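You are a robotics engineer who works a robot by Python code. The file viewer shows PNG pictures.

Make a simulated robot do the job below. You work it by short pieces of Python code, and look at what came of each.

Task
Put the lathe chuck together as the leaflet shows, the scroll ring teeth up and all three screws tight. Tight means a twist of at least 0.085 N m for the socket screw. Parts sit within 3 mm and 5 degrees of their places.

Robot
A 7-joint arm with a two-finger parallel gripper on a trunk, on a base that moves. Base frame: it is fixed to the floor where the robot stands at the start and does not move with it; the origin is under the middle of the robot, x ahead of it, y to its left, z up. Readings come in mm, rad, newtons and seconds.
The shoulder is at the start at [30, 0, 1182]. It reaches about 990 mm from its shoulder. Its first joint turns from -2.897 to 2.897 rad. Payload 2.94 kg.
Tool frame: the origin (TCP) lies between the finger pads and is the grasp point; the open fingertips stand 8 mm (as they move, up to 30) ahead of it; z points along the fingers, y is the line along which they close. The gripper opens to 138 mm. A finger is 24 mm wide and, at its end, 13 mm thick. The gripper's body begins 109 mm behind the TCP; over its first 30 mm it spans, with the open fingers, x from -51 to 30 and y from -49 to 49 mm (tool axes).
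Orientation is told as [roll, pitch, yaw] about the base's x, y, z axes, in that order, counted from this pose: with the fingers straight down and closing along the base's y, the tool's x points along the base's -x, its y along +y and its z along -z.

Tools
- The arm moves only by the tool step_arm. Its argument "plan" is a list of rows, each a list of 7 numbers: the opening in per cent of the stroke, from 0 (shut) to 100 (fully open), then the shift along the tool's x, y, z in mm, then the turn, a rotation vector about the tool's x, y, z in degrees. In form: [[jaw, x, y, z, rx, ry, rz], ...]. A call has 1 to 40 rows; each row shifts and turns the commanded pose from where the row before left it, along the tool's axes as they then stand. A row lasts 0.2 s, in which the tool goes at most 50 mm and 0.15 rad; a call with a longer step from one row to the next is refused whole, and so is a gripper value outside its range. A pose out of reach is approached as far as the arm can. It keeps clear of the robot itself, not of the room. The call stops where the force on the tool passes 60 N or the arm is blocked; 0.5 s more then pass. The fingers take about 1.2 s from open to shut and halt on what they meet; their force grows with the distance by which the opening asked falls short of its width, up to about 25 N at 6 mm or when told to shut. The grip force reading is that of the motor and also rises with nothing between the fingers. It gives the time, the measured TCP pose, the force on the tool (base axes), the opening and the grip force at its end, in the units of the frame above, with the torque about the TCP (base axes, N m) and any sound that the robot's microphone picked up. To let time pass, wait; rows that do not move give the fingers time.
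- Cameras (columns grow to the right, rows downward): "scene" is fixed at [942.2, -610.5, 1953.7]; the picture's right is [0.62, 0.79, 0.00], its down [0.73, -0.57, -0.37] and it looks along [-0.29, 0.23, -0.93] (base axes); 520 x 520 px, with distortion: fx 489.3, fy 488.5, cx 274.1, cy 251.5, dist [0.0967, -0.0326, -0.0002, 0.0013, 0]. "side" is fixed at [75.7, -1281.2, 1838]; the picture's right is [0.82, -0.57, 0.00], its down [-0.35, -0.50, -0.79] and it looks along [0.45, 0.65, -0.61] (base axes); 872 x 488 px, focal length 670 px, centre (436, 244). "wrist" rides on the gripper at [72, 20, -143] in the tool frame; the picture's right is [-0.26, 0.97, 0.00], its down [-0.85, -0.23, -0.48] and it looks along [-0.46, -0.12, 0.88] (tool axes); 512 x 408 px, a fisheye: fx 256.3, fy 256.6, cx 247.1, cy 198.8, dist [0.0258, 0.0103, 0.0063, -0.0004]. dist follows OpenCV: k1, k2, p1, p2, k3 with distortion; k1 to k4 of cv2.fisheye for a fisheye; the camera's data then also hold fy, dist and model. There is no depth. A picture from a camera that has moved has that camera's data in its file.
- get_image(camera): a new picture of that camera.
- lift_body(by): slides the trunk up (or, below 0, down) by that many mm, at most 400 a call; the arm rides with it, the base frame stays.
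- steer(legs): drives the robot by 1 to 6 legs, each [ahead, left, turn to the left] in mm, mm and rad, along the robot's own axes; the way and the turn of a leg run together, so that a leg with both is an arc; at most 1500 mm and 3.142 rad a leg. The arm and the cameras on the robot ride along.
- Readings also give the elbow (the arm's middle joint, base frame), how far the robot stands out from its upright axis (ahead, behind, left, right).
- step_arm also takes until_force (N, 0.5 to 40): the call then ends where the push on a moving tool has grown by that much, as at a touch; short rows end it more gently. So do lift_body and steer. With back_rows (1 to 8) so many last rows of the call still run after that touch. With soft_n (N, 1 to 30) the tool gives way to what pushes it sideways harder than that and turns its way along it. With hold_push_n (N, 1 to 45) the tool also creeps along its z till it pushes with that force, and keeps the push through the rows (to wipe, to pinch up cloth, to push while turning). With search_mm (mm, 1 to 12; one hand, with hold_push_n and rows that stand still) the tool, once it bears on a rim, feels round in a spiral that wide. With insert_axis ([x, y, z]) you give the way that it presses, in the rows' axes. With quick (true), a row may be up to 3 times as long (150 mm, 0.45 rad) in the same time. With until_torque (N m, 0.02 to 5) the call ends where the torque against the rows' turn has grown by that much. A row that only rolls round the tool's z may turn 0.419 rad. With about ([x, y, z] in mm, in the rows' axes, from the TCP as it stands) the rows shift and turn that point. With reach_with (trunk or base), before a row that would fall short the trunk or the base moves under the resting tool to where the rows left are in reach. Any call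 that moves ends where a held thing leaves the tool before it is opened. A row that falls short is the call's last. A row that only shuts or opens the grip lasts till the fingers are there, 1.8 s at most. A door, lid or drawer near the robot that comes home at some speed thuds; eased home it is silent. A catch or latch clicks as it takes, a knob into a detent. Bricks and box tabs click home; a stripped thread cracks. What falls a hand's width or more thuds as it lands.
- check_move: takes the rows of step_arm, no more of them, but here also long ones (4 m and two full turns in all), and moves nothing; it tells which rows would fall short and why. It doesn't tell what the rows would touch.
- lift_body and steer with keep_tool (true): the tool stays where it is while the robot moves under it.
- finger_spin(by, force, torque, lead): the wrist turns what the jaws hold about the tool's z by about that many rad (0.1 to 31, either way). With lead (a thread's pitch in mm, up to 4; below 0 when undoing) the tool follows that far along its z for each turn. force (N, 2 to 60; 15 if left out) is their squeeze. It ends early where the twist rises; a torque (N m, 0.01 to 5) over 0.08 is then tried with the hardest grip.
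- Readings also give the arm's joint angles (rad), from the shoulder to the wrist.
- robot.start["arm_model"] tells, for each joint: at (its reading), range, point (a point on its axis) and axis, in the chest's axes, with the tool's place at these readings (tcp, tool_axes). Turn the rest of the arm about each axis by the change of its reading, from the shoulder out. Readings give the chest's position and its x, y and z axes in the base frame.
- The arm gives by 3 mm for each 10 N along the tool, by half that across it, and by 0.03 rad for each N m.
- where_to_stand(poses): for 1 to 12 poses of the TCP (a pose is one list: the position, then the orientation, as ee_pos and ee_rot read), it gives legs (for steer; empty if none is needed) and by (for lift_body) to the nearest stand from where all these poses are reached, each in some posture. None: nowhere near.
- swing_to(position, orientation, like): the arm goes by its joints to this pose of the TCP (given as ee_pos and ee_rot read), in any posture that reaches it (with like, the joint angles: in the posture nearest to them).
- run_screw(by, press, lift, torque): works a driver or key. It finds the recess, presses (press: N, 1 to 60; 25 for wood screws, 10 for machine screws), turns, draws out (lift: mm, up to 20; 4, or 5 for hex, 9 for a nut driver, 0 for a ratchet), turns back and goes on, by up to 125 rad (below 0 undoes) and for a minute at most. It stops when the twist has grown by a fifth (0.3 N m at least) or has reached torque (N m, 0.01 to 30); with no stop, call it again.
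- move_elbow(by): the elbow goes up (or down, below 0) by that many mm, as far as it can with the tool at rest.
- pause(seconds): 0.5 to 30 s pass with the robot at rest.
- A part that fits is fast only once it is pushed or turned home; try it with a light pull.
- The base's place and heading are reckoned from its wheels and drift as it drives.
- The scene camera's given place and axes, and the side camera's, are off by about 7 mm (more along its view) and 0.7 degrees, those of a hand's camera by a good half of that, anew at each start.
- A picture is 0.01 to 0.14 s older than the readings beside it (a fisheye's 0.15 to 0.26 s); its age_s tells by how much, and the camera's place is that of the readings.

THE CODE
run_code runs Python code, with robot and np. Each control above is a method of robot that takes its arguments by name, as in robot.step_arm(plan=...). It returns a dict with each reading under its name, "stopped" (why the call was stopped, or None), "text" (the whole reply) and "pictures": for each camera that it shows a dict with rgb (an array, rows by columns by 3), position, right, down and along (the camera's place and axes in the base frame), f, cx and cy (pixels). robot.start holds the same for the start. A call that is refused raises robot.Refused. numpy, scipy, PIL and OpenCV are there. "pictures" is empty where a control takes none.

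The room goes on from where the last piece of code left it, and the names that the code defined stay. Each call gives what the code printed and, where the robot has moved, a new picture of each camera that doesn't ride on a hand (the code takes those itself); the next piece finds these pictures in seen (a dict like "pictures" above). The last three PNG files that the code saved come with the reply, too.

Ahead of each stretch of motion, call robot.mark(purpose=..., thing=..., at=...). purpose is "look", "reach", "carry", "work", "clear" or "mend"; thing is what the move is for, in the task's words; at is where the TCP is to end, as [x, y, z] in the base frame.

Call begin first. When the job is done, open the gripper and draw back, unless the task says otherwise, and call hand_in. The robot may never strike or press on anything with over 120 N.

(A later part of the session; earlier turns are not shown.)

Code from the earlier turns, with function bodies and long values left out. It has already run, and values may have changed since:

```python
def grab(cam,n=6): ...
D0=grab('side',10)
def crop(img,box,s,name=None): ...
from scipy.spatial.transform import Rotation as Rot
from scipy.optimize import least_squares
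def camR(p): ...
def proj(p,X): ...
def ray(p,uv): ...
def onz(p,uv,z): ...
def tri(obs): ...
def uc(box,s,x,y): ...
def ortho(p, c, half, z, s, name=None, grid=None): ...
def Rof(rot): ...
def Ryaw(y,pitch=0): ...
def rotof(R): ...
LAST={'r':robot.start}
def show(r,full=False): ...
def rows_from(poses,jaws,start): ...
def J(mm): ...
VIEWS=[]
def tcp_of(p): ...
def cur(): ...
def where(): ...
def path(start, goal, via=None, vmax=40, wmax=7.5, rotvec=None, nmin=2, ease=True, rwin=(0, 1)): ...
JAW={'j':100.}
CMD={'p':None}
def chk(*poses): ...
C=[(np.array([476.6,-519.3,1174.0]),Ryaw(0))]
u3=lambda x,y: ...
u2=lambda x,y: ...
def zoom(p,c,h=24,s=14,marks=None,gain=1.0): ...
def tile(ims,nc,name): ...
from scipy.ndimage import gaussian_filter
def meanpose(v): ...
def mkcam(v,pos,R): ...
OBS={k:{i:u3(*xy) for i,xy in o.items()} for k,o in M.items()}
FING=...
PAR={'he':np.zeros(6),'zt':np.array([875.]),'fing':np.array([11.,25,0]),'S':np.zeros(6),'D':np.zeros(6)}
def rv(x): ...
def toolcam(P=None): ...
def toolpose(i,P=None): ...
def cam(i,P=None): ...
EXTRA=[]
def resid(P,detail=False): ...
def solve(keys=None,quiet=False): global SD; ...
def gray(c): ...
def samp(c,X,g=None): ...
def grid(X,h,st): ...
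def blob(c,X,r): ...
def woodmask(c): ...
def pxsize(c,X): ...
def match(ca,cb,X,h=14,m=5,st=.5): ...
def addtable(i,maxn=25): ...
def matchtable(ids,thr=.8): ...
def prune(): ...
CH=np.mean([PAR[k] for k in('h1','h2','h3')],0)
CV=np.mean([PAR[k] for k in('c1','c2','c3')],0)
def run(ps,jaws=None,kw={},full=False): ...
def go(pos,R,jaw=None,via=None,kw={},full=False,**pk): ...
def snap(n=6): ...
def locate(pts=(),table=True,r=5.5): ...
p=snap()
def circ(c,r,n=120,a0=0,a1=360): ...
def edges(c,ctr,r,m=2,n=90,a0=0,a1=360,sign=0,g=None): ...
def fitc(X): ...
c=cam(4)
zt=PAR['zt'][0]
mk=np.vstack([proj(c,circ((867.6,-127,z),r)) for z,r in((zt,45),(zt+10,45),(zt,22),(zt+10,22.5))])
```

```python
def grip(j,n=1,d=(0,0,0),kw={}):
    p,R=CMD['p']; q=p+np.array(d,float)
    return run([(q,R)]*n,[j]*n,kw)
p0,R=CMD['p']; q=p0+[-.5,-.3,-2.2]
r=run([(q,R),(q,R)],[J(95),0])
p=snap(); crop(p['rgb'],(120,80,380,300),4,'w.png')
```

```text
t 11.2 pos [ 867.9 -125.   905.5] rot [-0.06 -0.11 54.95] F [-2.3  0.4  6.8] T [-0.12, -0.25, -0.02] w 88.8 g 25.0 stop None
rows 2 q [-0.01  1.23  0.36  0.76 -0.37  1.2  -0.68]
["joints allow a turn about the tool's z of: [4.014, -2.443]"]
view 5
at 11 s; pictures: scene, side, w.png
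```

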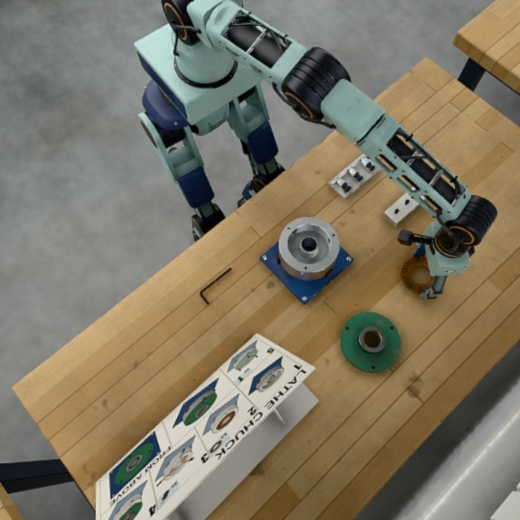

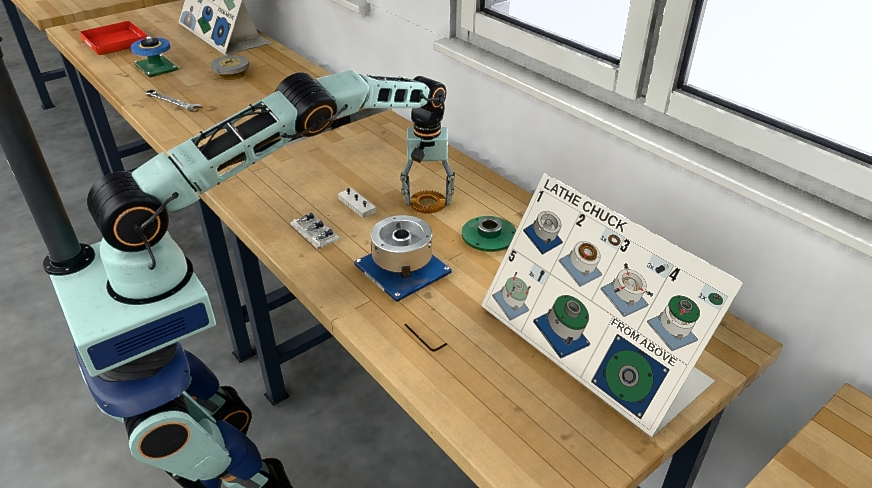

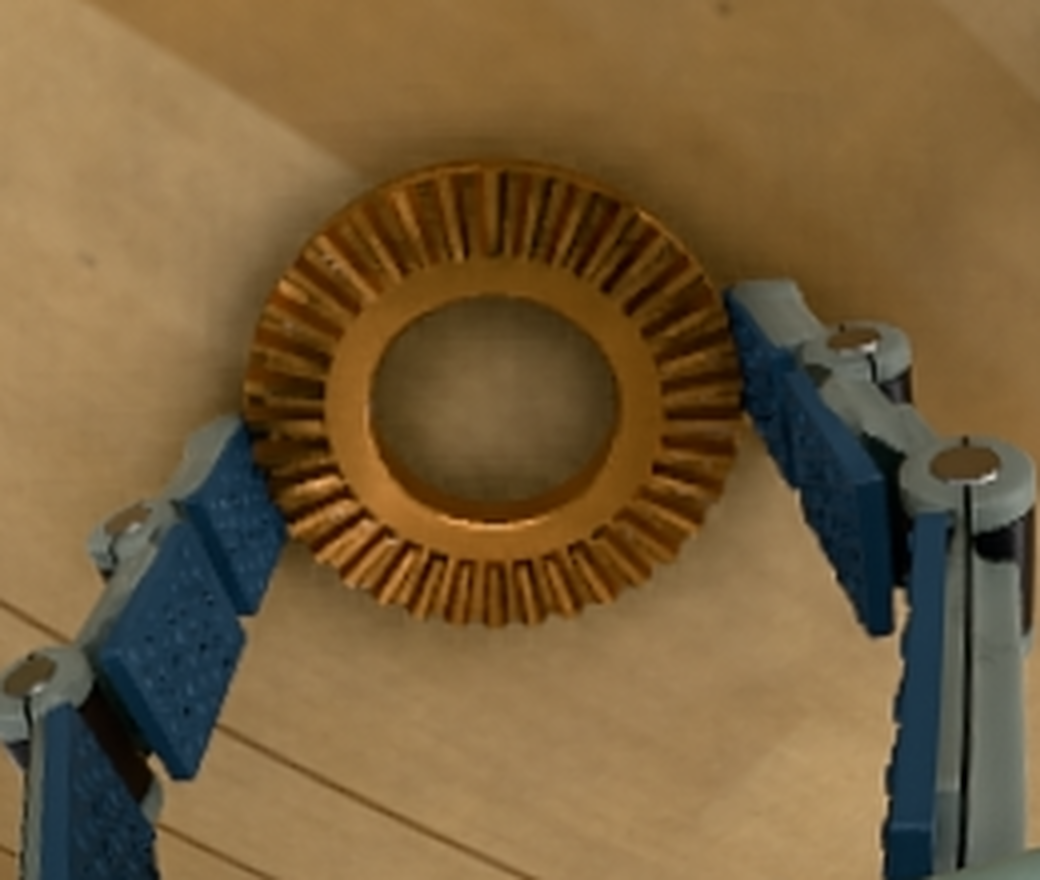

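```python
VIEWS[5]['loose']=4
locate(['c1','c3'])
print(VIEWS[5]['tcp'])
tile([zoom(VIEWS[5],(180,200),28,12,gain=1.7),zoom(VIEWS[5],(310,165),28,12,gain=1.7),zoom(grab('side',8),(427,195),28,12),zoom(D0,(427,195),28,12)],2,'a.png')
```

```text
matched {5: 5}
matched {5: 4}
vision TCP [ 868.27 -126.35  903.14] [-0.13 -0.2  55.12] minus cmd [1.77 0.95 1.34] [ 0.09 -0.22  0.12] rms 0.26 max 0.45 sd [0.21 0.18 0.31 0.12 0.25 0.06]
[ 867.71 -126.02  905.33]
at 11 s; pictures: a.png
```

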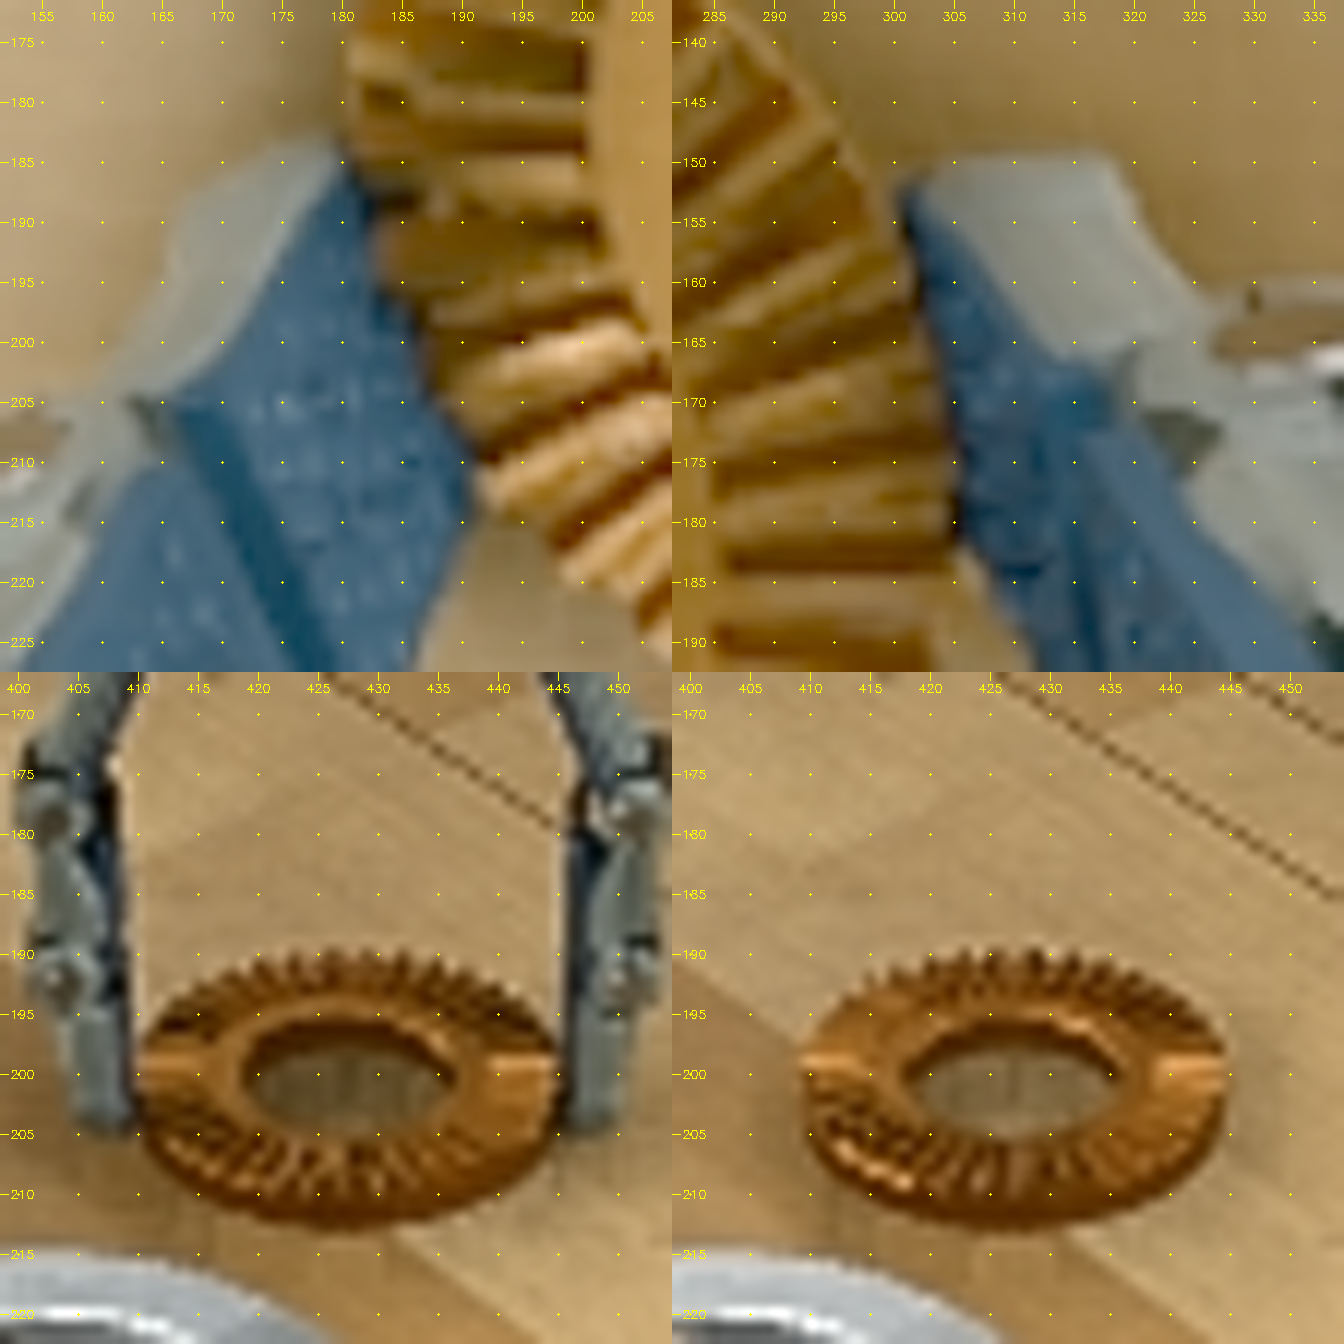

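```python
CH=np.mean([PAR[k] for k in('h1','h2','h3')],0); print(CH)
robot.mark(purpose='carry',thing='scroll ring',at=[678,-308,1001])
ps=path(CMD['p'],([CH[0],CH[1],1014],Ryaw(115)),[[862,-131,1020],[800,-190,1050],[690,-297,1050]],vmax=32)
print(np.array([np.r_[a,np.hypot(*(a-CH)[:2])] for a,b in ps]))
print(robot.check_move(plan=rows_from(ps,[0]*len(ps),CMD['p']))['text'])
r=run(ps)
p=snap(); crop(p['rgb'],(0,0,512,408),3,'w.png')
```

```text
[ 678.09 -308.05  974.79]
[[ 865.96 -127.77  911.67  260.38]
 [ 863.06 -130.42  935.35  256.45]
 [ 855.18 -137.82  964.43  245.64]
 [ 842.06 -150.27  989.6   227.55]
 [ 824.58 -166.98 1009.02  203.37]
 [ 804.45 -186.3  1022.65  175.47]
 [ 782.98 -206.95 1031.48  145.68]
 [ 760.9  -228.25 1036.46  115.  ]
 [ 738.56 -249.8  1038.1    83.96]
 [ 716.24 -271.36 1036.31   52.93]
 [ 694.4  -292.43 1029.81   22.58]
 [ 681.09 -305.21 1019.68    4.13]
 [ 678.09 -308.05 1014.      0.  ]]
every row is in reach
t 14.2 pos [ 679.9 -306.5 1014.1] rot [  0.06  -0.06 114.88] F [ 0.  -0.5 -4.6] T [0.01, 0.01, 0.0] w 88.8 g 24.8 stop None
rows 13 q [ 0.68  0.59  0.67  1.76 -0.44  0.95 -1.83]
["joints allow a turn about the tool's z of: [5.934, -1.571]"]
view 6
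at 14 s; pictures: scene, side, w.png
```

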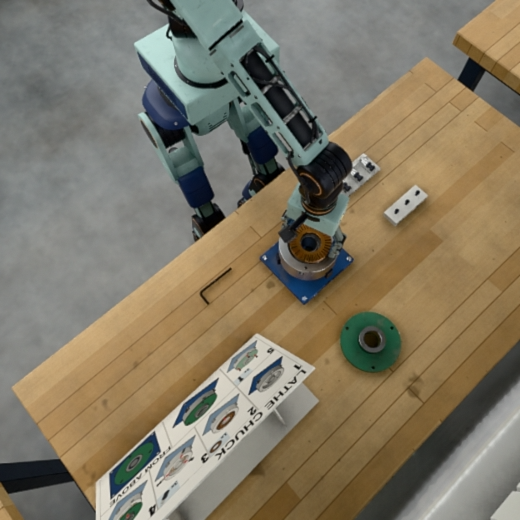

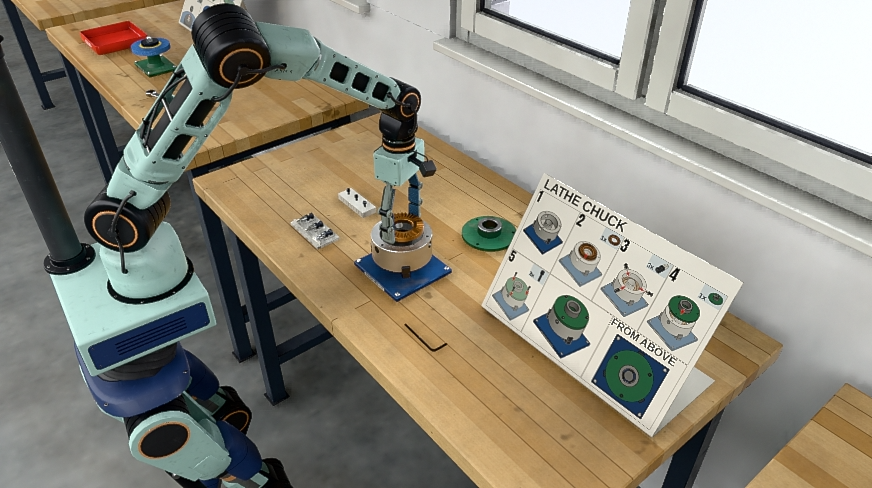

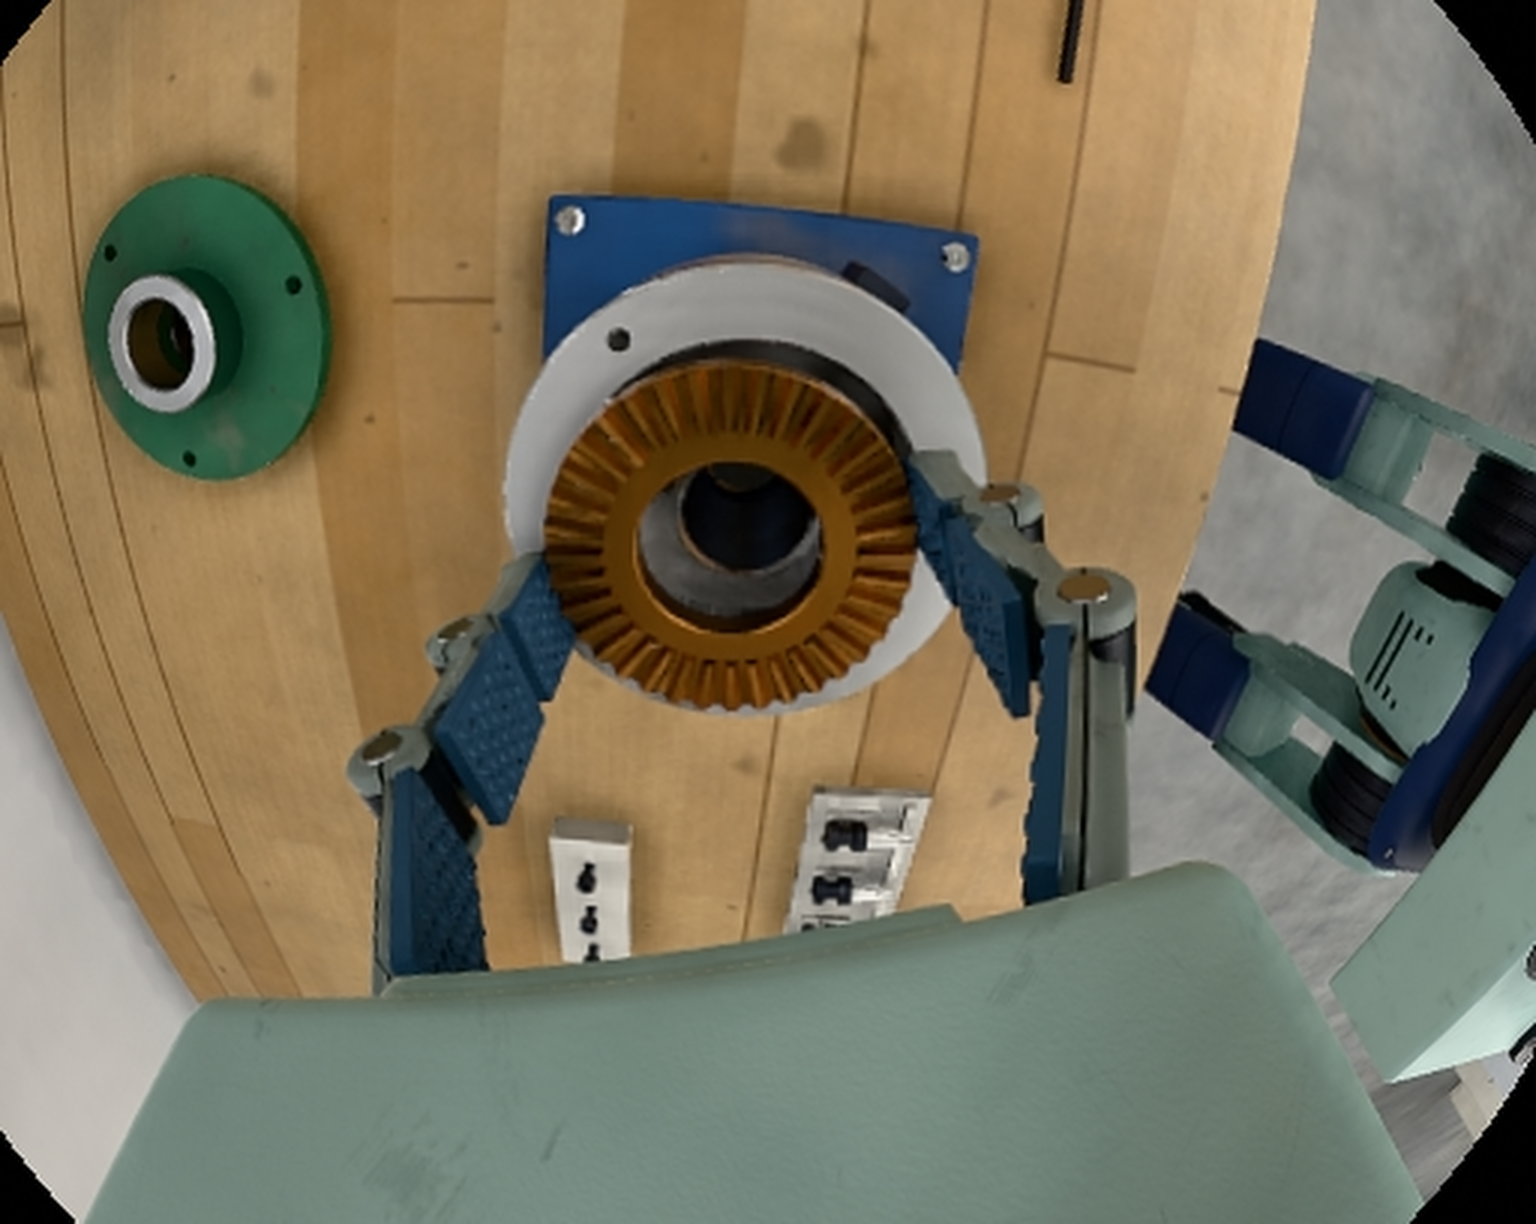

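```python
VIEWS[6]['loose']=1.5
locate(['c1','c2','c3','h2'])
addtable(6,12); matchtable([0,1,2,3,6,'S','D']); prune()
# chuck outer rim as a circle in the fit
def chc(P=None):
    P=P or PAR; return np.mean([P[k] for k in('h1','h2','h3')],0)
RIM={}; PAR['Rout']=np.array([65.])
def addrim(i,arcs):
    c=cam(i); g=c['rgb'][...,2].astype(np.float32); L=[]
    for a0,a1 in arcs:
        X,s=edges(c,chc(),PAR['Rout'][0],2.2,int((a1-a0)/8),a0,a1,-1,g); L.append(X[s>2])
    X=np.vstack(L); RIM[i]=proj(c,X); print('rim',i,fitc(X),chc())
def rimres(P,cams):
    c=chc(P); return {('rim',i):(np.linalg.norm(onz(cams[i],uv,c[2])-c,axis=1)-P['Rout'][0])/.3 for i,uv in RIM.items()}
EXTRA.append(rimres)
addrim(1,[(0,360)]); addrim(2,[(-110,140)]); addrim(6,[(-135,10),(85,170)])
solve()
CH=chc(); p6,R6=toolpose(6); print(CH,p6,np.degrees(rotof(R6)))
for i,z in((5,toolpose(5)[0][2]-19.5),(6,p6[2]-19.5)):
    c=cam(i); t=toolpose(i)[0]
    print(i,t,fitc(edges(c,(t[0],t[1],z),22.5,2.5,g=c['rgb'][...,0].astype(np.float32),sign=1)[0]))
```

```text
matched {6: 6}
matched {6: 12}
vision TCP [ 680.98 -307.22 1016.25] [ -0.19  -0.28 114.81] minus cmd [2.89 0.83 2.25] [ 0.33 -0.06 -0.19] rms 0.57 max 1.57 sd [0.24 0.19 0.26 0.06 0.07 0.03]
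matched {0: 19, 1: 7, 2: 13, 3: 0, 6: 12, 'S': 27, 'D': 14}
rim 1 (array([ 677.58, -308.11,   65.06]), np.float64(0.23), 45) [ 678.09 -308.05  974.79]
rim 2 (array([ 677.88, -307.52,   64.85]), np.float64(0.18), 31) [ 678.09 -308.05  974.79]
rim 6 (array([ 677.8 , -308.79,   64.82]), np.float64(0.15), 23) [ 678.09 -308.05  974.79]
{('o', 0): 0.34, ('p', 0): 0.64, ('o', 1): 0.53, ('p', 1): 0.98, ('o', 2): 0.6, ('p', 2): 1.21, ('o', 3): 0.42, ('p', 3): 0.56, ('o', 4): 0.6, ('p', 4): 1.12, ('o', 5): 0.18, ('p', 5): 0.25, ('o', 6): 0.5, ('p', 6): 1.4, ('o', 'D'): 0.41, ('p', 'D'): 0.58, ('o', 'S'): 0.42, ('p', 'S'): 0.53, 'he': 0.87, 'zt': 0.06, 'flat': 0.1, ('f', 137.9): 1.6, ('f', 111.9): 1.47, ('f', 103.1): 1.23, 'fp': 0.27, ('rim', 1): 1.16, ('rim', 2): 0.68, ('rim', 6): 0.96}
he [ 0.86  2.3  -3.7  -0.16  0.51  0.08] +- [0.47 0.31 1.27 0.07 0.08 0.08]
zt [874.83] +- [1.42]
fing [11.5  33.67  0.15] +- [0.13 0.43 0.36]
S [ 6.8  -4.88 -3.64 -0.22 -0.34  0.35] +- [2.6  2.25 2.22 0.12 0.13 0.09]
D [10.92 -7.23 -3.9  -0.16  0.05  0.04] +- [2.47 2.26 2.76 0.08 0.09 0.09]
('v', 0) [-0.15 -0.21  0.33 -0.05 -0.09  0.13] +- [0.52 0.53 0.54 0.08 0.08 0.06]
('v', 1) [ 0.05  0.33 -1.15 -0.13  0.04  0.09] +- [0.38 0.39 0.4  0.08 0.08 0.06]
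('v', 2) [-0.57  0.72  0.2   0.27  0.13  0.01] +- [0.33 0.35 0.34 0.08 0.08 0.06]
('v', 3) [-0.31 -0.7  -0.03  0.06 -0.   -0.01] +- [0.39 0.42 0.34 0.08 0.08 0.06]
('z', 137.9) [8.25] +- [0.97]
('z', 111.9) [19.06] +- [1.06]
h1 [ 622.37 -320.64  974.77] +- [0.56 0.42 1.38]
h2 [ 715.98 -349.51  974.79] +- [0.58 0.4  1.38]
h3 [ 694.1  -254.29  974.76] +- [0.53 0.4  1.38]
c1 [ 859.07 -342.97  886.51] +- [0.68 0.46 1.43]
c2 [ 955.86 -354.88  886.52] +- [0.82 0.55 1.43]
c3 [ 917.76 -265.31  886.51] +- [0.71 0.48 1.43]
s1 [718.67 -69.55 903.93] +- [0.54 0.57 1.43]
s2 [715.8  -33.77 903.93] +- [0.55 0.64 1.43]
s3 [713.14   1.88 903.93] +- [0.58 0.71 1.43]
('v', 4) [ 0.22 -0.36 -0.16 -0.25 -0.08 -0.18] +- [0.4  0.42 0.37 0.11 0.1  0.07]
('z', 103.1) [21.23] +- [1.15]
('v', 5) [ 0.8  -0.02 -0.65  0.09 -0.12  0.13] +- [0.46 0.45 0.5  0.15 0.28 0.09]
('v', 6) [ 1.9   0.63  1.96  0.23 -0.01 -0.13] +- [0.59 0.52 0.37 0.1  0.09 0.06]
Rout [65.12] +- [0.13]
[ 677.49 -308.15  974.77] [ 680.51 -306.57 1016.3 ] [ -0.09  -0.26 114.8 ]
5 [ 867.95 -126.42  902.95] (array([ 867.43, -127.58,   22.55]), np.float64(0.15), 90)
6 [ 680.51 -306.57 1016.3 ] (array([ 681.21, -307.41,   22.33]), np.float64(0.14), 90)
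at 14 s; pictures: none, as the robot has not moved
```

```python
def rebase(i=-1):
    if i<0: i+=len(VIEWS)
    CMD['p']=toolpose(i)
def rel(d,R=None,**k):
    p,Q=CMD['p']; return go(p+np.array(d,float),Q if R is None else R,**k)
VIEWS[6]['wts']=[1e-9,.5,.5]; pp,RR=toolpose(6); del VIEWS[6]['mean']; m=meanpose(VIEWS[6]); PAR[('v',6)]=np.r_[pp-m[0],np.degrees(Rot.from_matrix(RR@m[1].T).as_rotvec())]; print(PAR[('v',6)])
rebase()
r=rel([-3.6,-.9,-10],R=Ryaw(114.8),nmin=3)
CMD['ok']=False
p=snap(); locate(['c1','c2','c3','h2']); addrim(7,[(-135,10),(110,170)]); solve([('v',7)],True)
t=toolpose(7)[0]; c=cam(7)
print(t,PAR[('v',7)],fitc(edges(c,(t[0],t[1],t[2]-20),22.5,2.5,g=c['rgb'][...,0].astype(np.float32),sign=1)[0]),CH)
crop(p['rgb'],(120,60,380,280),5,'w.png')
```

```text
[ 1.38 -0.22  1.63  0.18 -0.05 -0.05]
t 15.2 pos [ 676.  -307.9 1004.9] rot [  0.11   0.4  115.05] F [-0.1 -0.1  0.3] T [0.07, 0.07, 0.13] w 88.8 g 24.4 stop None
rows 3 q [ 0.67  0.59  0.66  1.78 -0.46  0.92 -1.82]
["joints allow a turn about the tool's z of: [5.934, -1.571]"]
view 7
matched {7: 15}
matched {7: 15}
vision TCP [ 676.31 -309.38 1004.11] [  0.09  -0.11 114.95] minus cmd [-0.6  -1.91 -2.18] [0.06 0.12 0.15] rms 0.41 max 0.81 sd [0.17 0.16 0.22 0.05 0.06 0.03]
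rim 7 (array([ 677.29, -308.66,   65.08]), np.float64(0.09), 24) [ 677.49 -308.15  974.77]
[ 676.43 -309.03 1004.2 ] [-0.05 -1.44 -1.    0.33  0.26 -0.16] (array([ 676.99, -309.88,   22.38]), np.float64(0.13), 90) [ 677.49 -308.15  974.77]
at 15 s; pictures: scene, side, w.png
```

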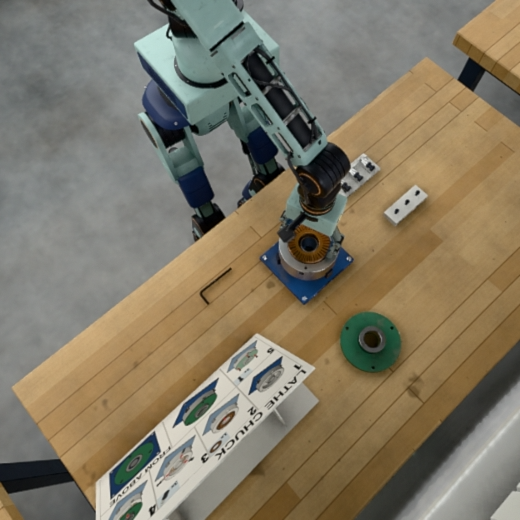

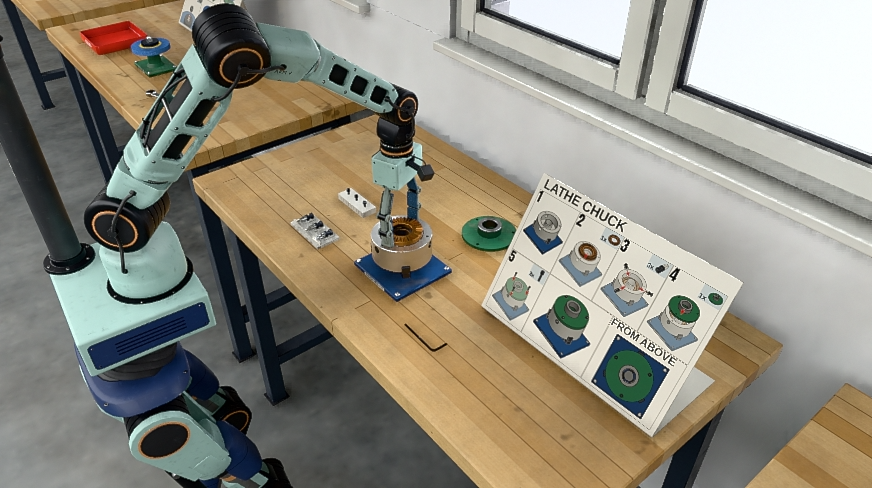

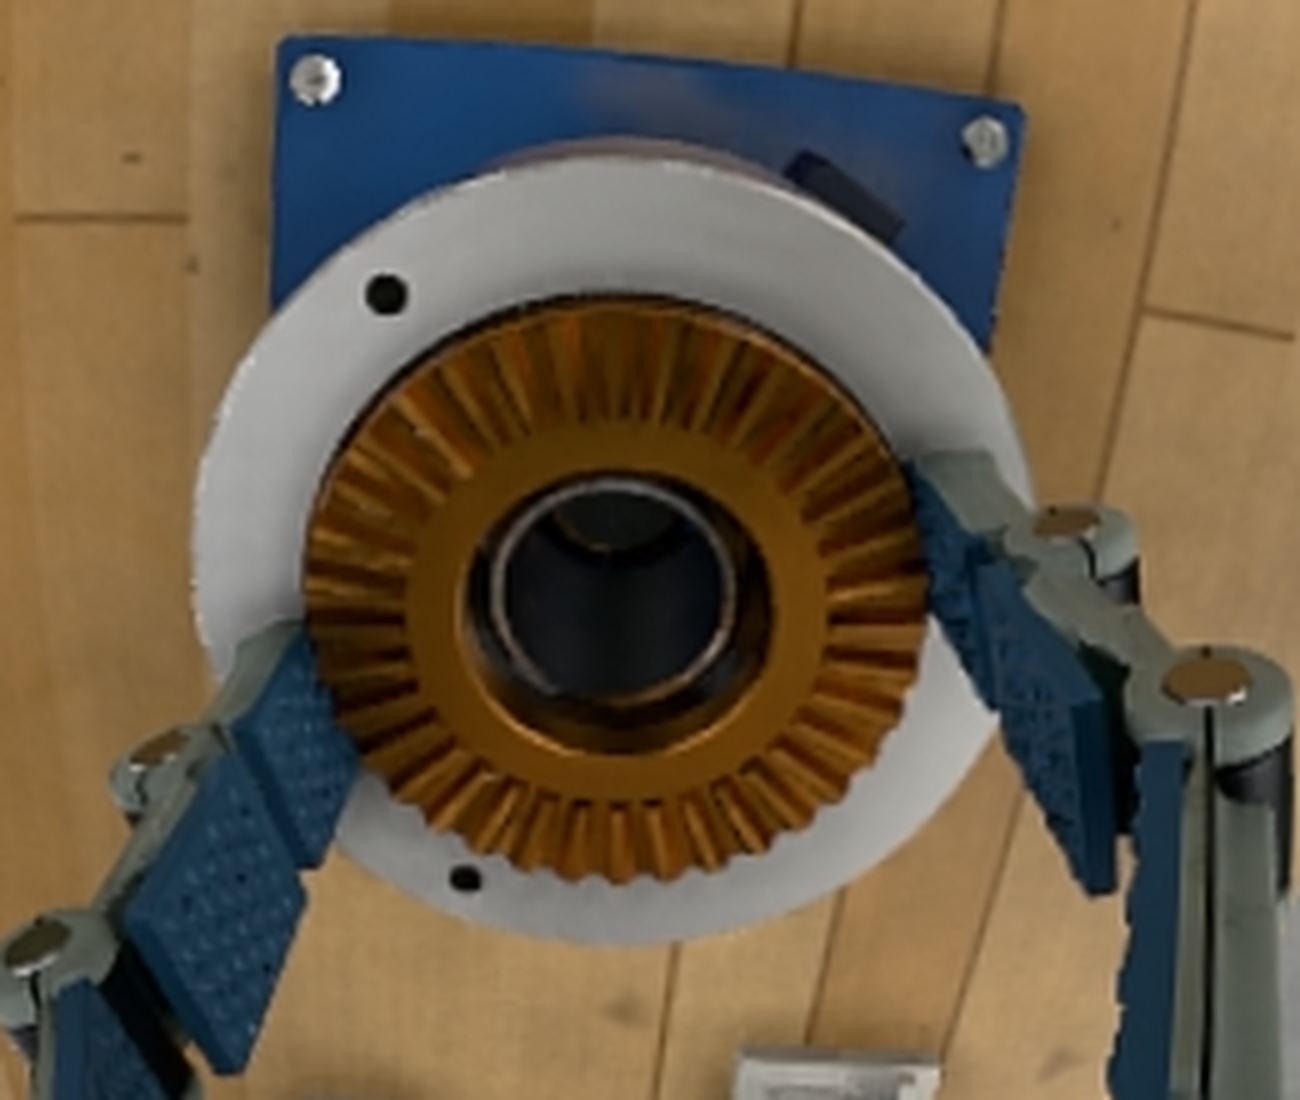

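```python
r=show(robot.pause(seconds=0.5),True)
locate(['c1','c2','c3','h2','h3'],r=4.5)
t=toolpose(7)[0]; c=cam(7)
print(fitc(edges(c,(t[0],t[1],t[2]-20),22.5,2.5,g=c['rgb'][...,0].astype(np.float32),sign=1)[0]))
for z in (968,970,972,974,976):
    print(z,[fitc(edges(cam(i),(CH[0],CH[1],z),16.8,2,sign=1)[0]) for i in (1,2,7)])
```

```text
time_s: 15.7
ee_pos: [676.0, -307.9, 1004.8]
ee_rot: [0.0, 0.004, 2.008]
wrist_force: [0.1, -0.5, 0.6]
mean force: [0.04, -0.11, 0.11]
wrist_torque: [0.05, 0.04, 0.09]
width: 88.8
grasp_force: 25.2
joint angles: [0.674, 0.597, 0.665, 1.78, -0.456, 0.92, -1.819]
elbow: [380.7, -348.5, 1463.2]
trunk travel left (down, up): [-402.0, 52.0]
robot x, y, heading: [160.7, -224.6, -0.0]
stands out: [578.0, 283.0, 283.0, 283.0]
chest position: [162.6, -224.2, 1181.4]
chest axes: [[1.0, 0.0021, 0.0], [-0.0021, 1.0, 0.0], [0.0, 0.0, 1.0]]
matched {7: 15}
matched {7: 15}
vision TCP [ 676.41 -309.04 1004.15] [  0.14  -0.05 114.93] minus cmd [-0.5  -1.57 -2.15] [-0.01  0.15  0.13] rms 0.64 max 1.87 sd [0.1  0.1  0.15 0.05 0.04 0.03]
(array([ 676.97, -309.9 ,   22.37]), np.float64(0.14), 90)
968 [(array([ 679.08, -307.76,   16.88]), np.float64(0.14), 87), (array([ 677.65, -309.39,   17.22]), np.float64(0.08), 88), (array([ 677.34, -306.51,   17.19]), np.float64(0.09), 85)]
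970 [(array([ 678.52, -307.83,   16.86]), np.float64(0.12), 90), (array([ 677.69, -308.96,   17.14]), np.float64(0.05), 90), (array([ 677.43, -307.16,   17.15]), np.float64(0.1), 89)]
972 [(array([ 677.57, -308.05,   16.73]), np.float64(0.13), 90), (array([ 677.68, -308.4 ,   16.97]), np.float64(0.06), 90), (array([ 677.55, -307.98,   16.98]), np.float64(0.1), 90)]
974 [(array([ 676.6 , -308.27,   16.59]), np.float64(0.11), 90), (array([ 677.69, -307.86,   16.82]), np.float64(0.06), 90), (array([ 677.65, -308.85,   16.78]), np.float64(0.11), 87)]
976 [(array([ 675.93, -308.39,   16.57]), np.float64(0.13), 86), (array([ 677.68, -307.31,   16.65]), np.float64(0.05), 90), (array([ 677.77, -309.65,   16.61]), np.float64(0.1), 89)]
at 16 s; pictures: scene, side
```

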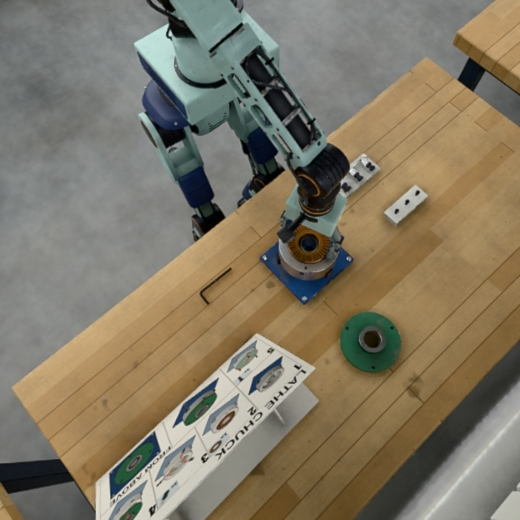

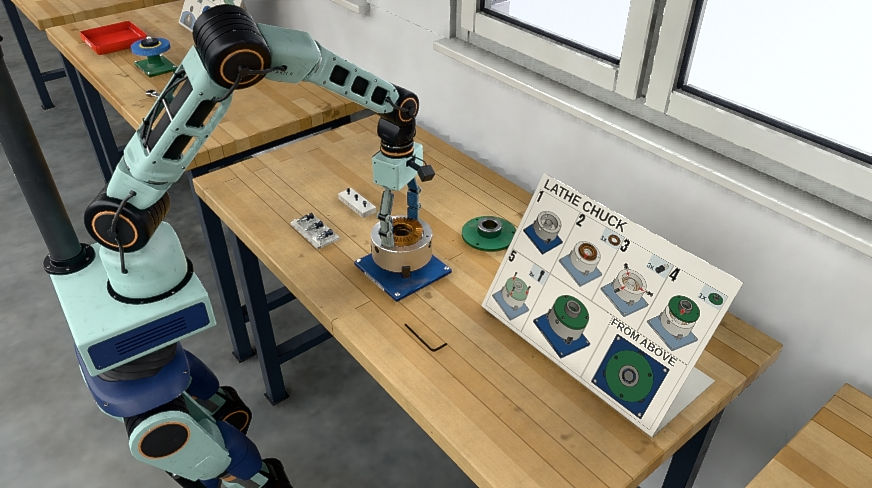

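```python
def fixed(n,k=8):
    c=cam(n); c['rgb']=grab('side' if n=='D' else 'scene',k)['rgb']; return c
Dn=fixed('D'); Sn=fixed('S'); t,R=toolpose(7)
def fcorn(w,z): return np.array([[a*11.5,b*(w/2+e),z] for a in(1,-1) for b in (1,-1) for e in (0,12)])
X=t+fcorn(88.8,24.5)@R.T
mk=np.vstack([X,circ(CH,65,20)])
tile([zoom(Dn,proj(Dn,CH)-[0,5],36,18,proj(Dn,mk),1.3)],1,'a.png')
tile([zoom(Sn,proj(Sn,CH),36,18,proj(Sn,mk),1.3)],1,'b.png')
tile([zoom(VIEWS[i],(243,178),72,5,None,1.8) for i in (4,5,6,7)],2,'c.png')
```

```text
at 16 s; pictures: a.png, b.png, c.png
```

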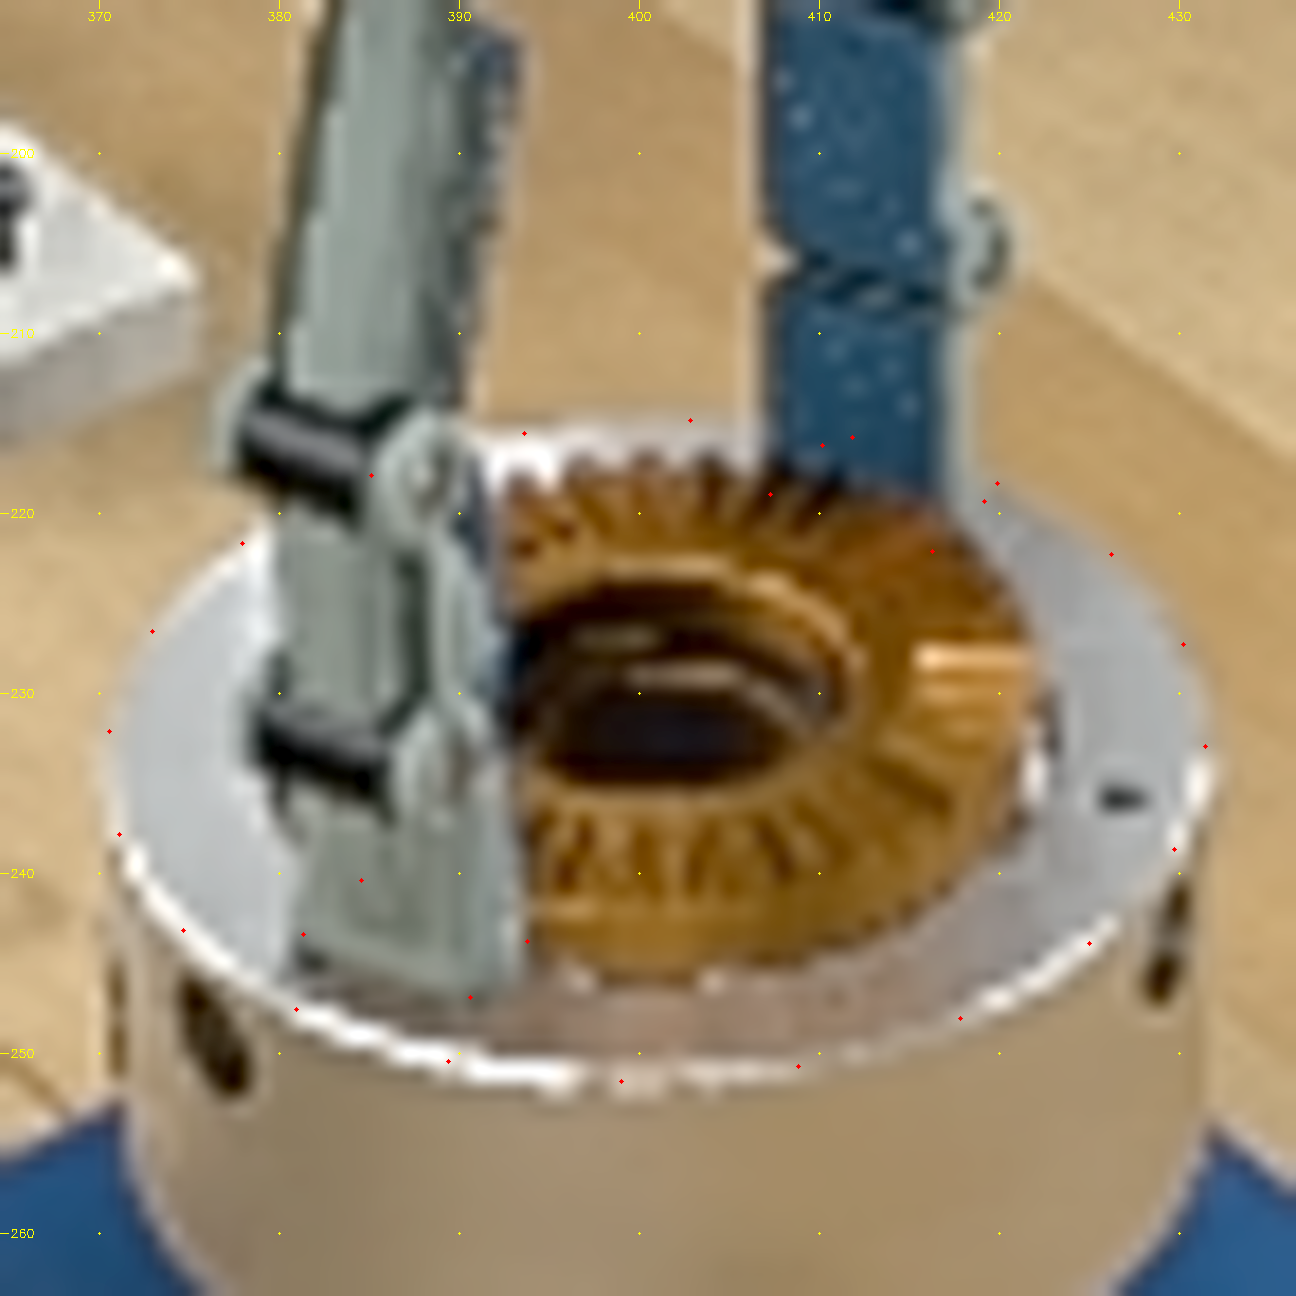

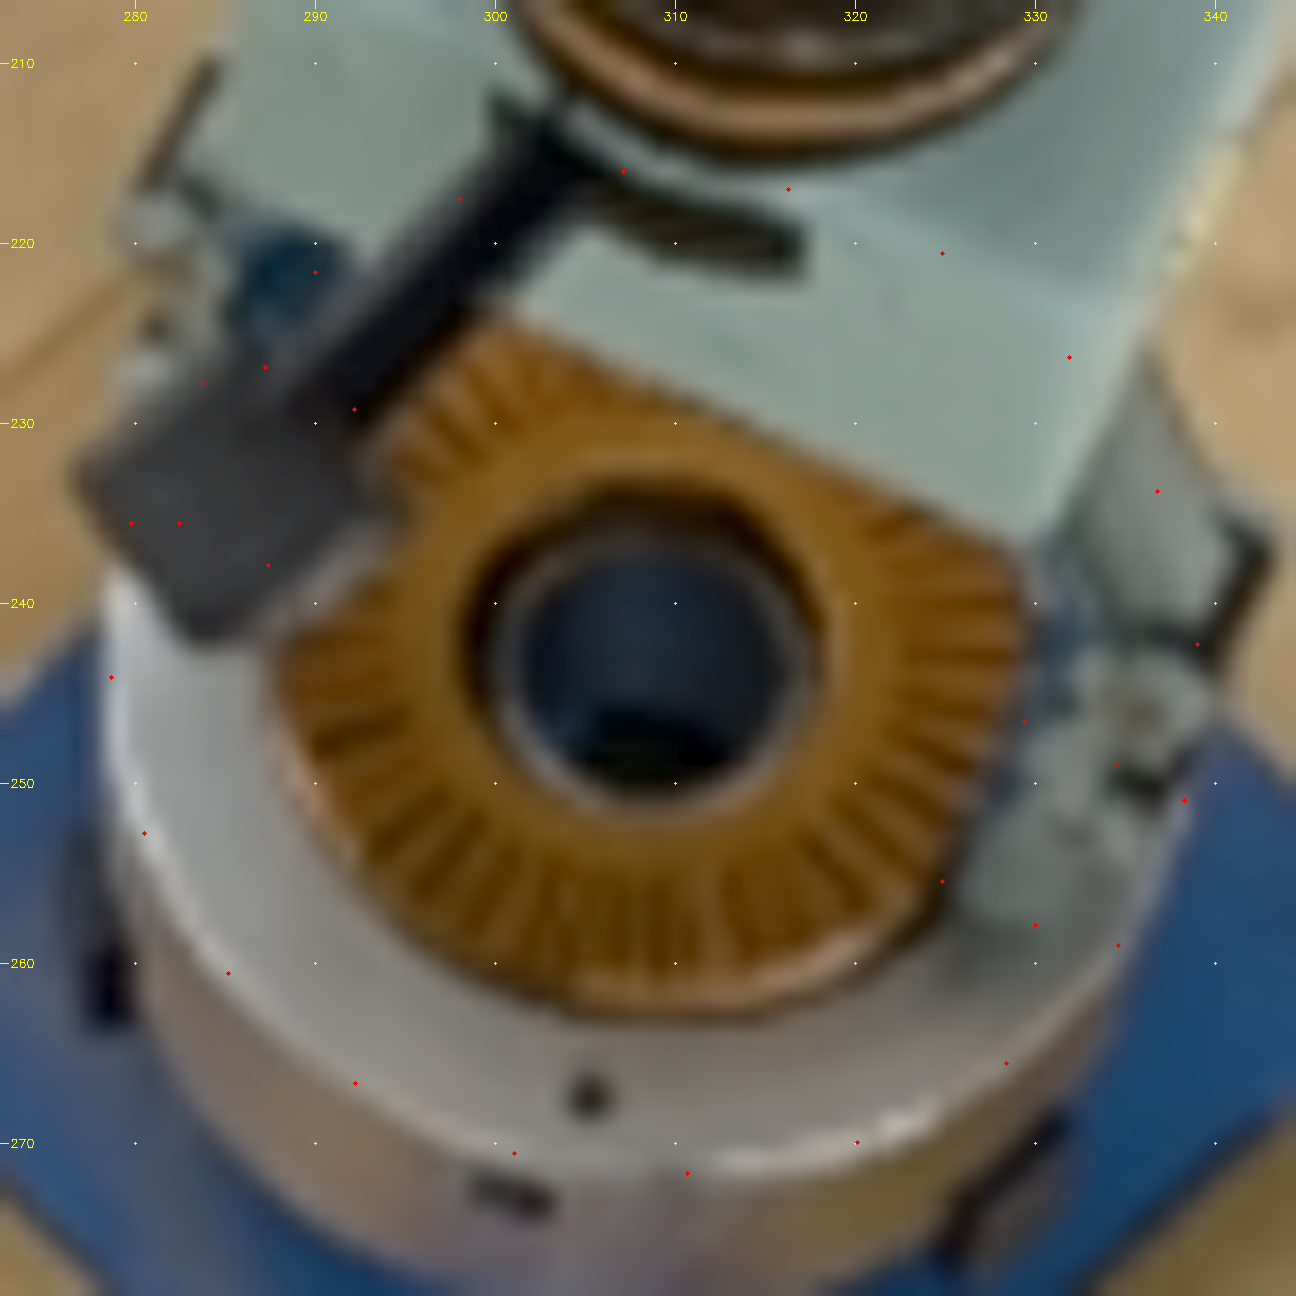

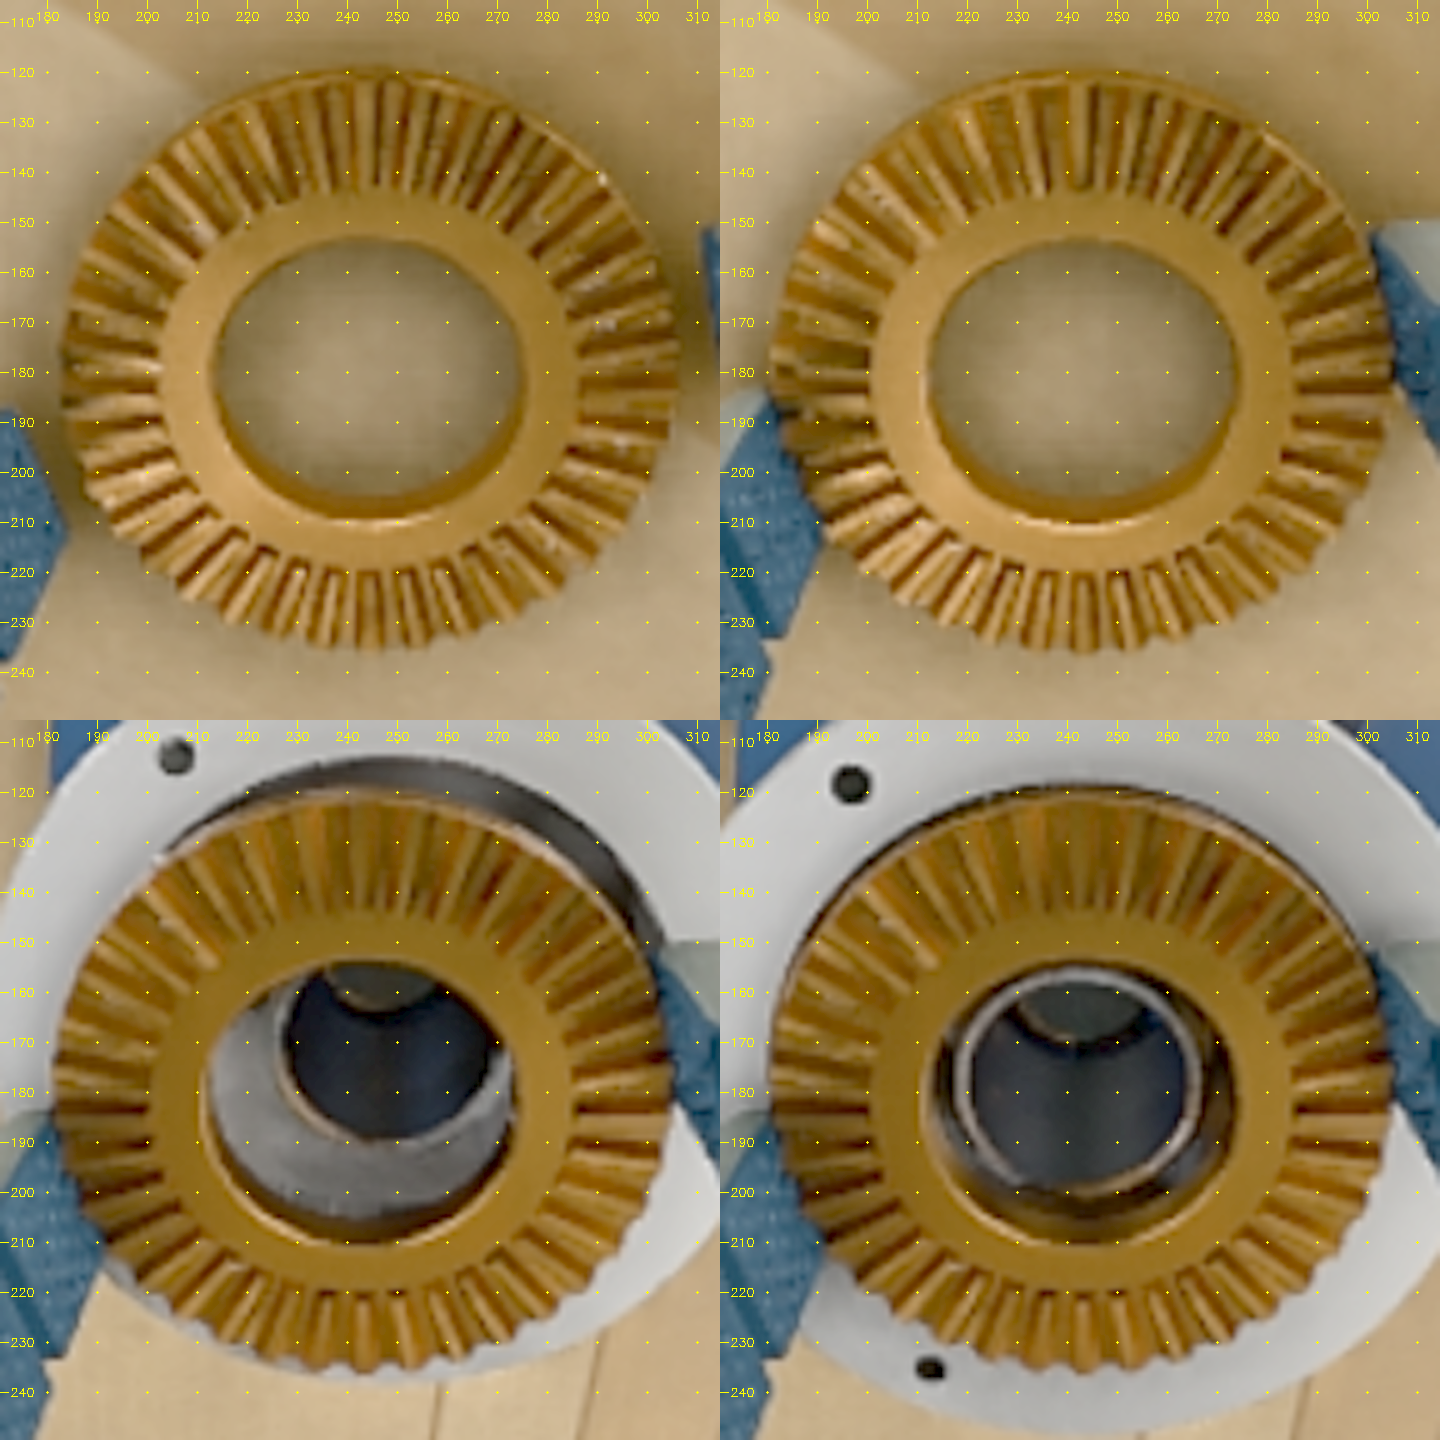

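```python
p=snap(); print(p['age_s'],VIEWS[7]['age_s'],VIEWS[6]['age_s'])
locate(['c1','c2','c3','h2','h3'],r=4.5); addrim(8,[(-135,10),(110,170)]); solve([('v',8)],True)
t=toolpose(8)[0]; c=cam(8)
print(t,toolpose(7)[0],fitc(edges(c,(t[0],t[1],t[2]-20),22.5,2.5,g=c['rgb'][...,0].astype(np.float32),sign=1)[0]),CH)
print(np.abs(VIEWS[8]['rgb'].astype(int)-VIEWS[7]['rgb']).mean(), VIEWS[8]['tcp'],VIEWS[7]['tcp'])
tile([ortho(c,CH,68,CH[2],9,None,10)],1,'a.png')
```

```text
view 8
0.224 0.245 0.242
matched {8: 15}
matched {8: 15}
vision TCP [ 676.43 -309.49 1004.07] [  0.07   0.04 115.21] minus cmd [-0.48 -2.02 -2.23] [-0.06  0.04  0.41] rms 0.43 max 1.23 sd [0.15 0.15 0.2  0.05 0.05 0.03]
rim 8 (array([ 677.35, -308.63,   65.06]), np.float64(0.07), 23) [ 677.49 -308.15  974.77]
[ 676.5  -309.19 1004.19] [ 676.41 -309.04 1004.15] (array([ 677.05, -310.03,   22.37]), np.float64(0.14), 90) [ 677.49 -308.15  974.77]
5.720588235294118 [ 677.03 -307.33 1005.45] [ 676.96 -307.28 1005.51]
at 16 s; pictures: a.png
```

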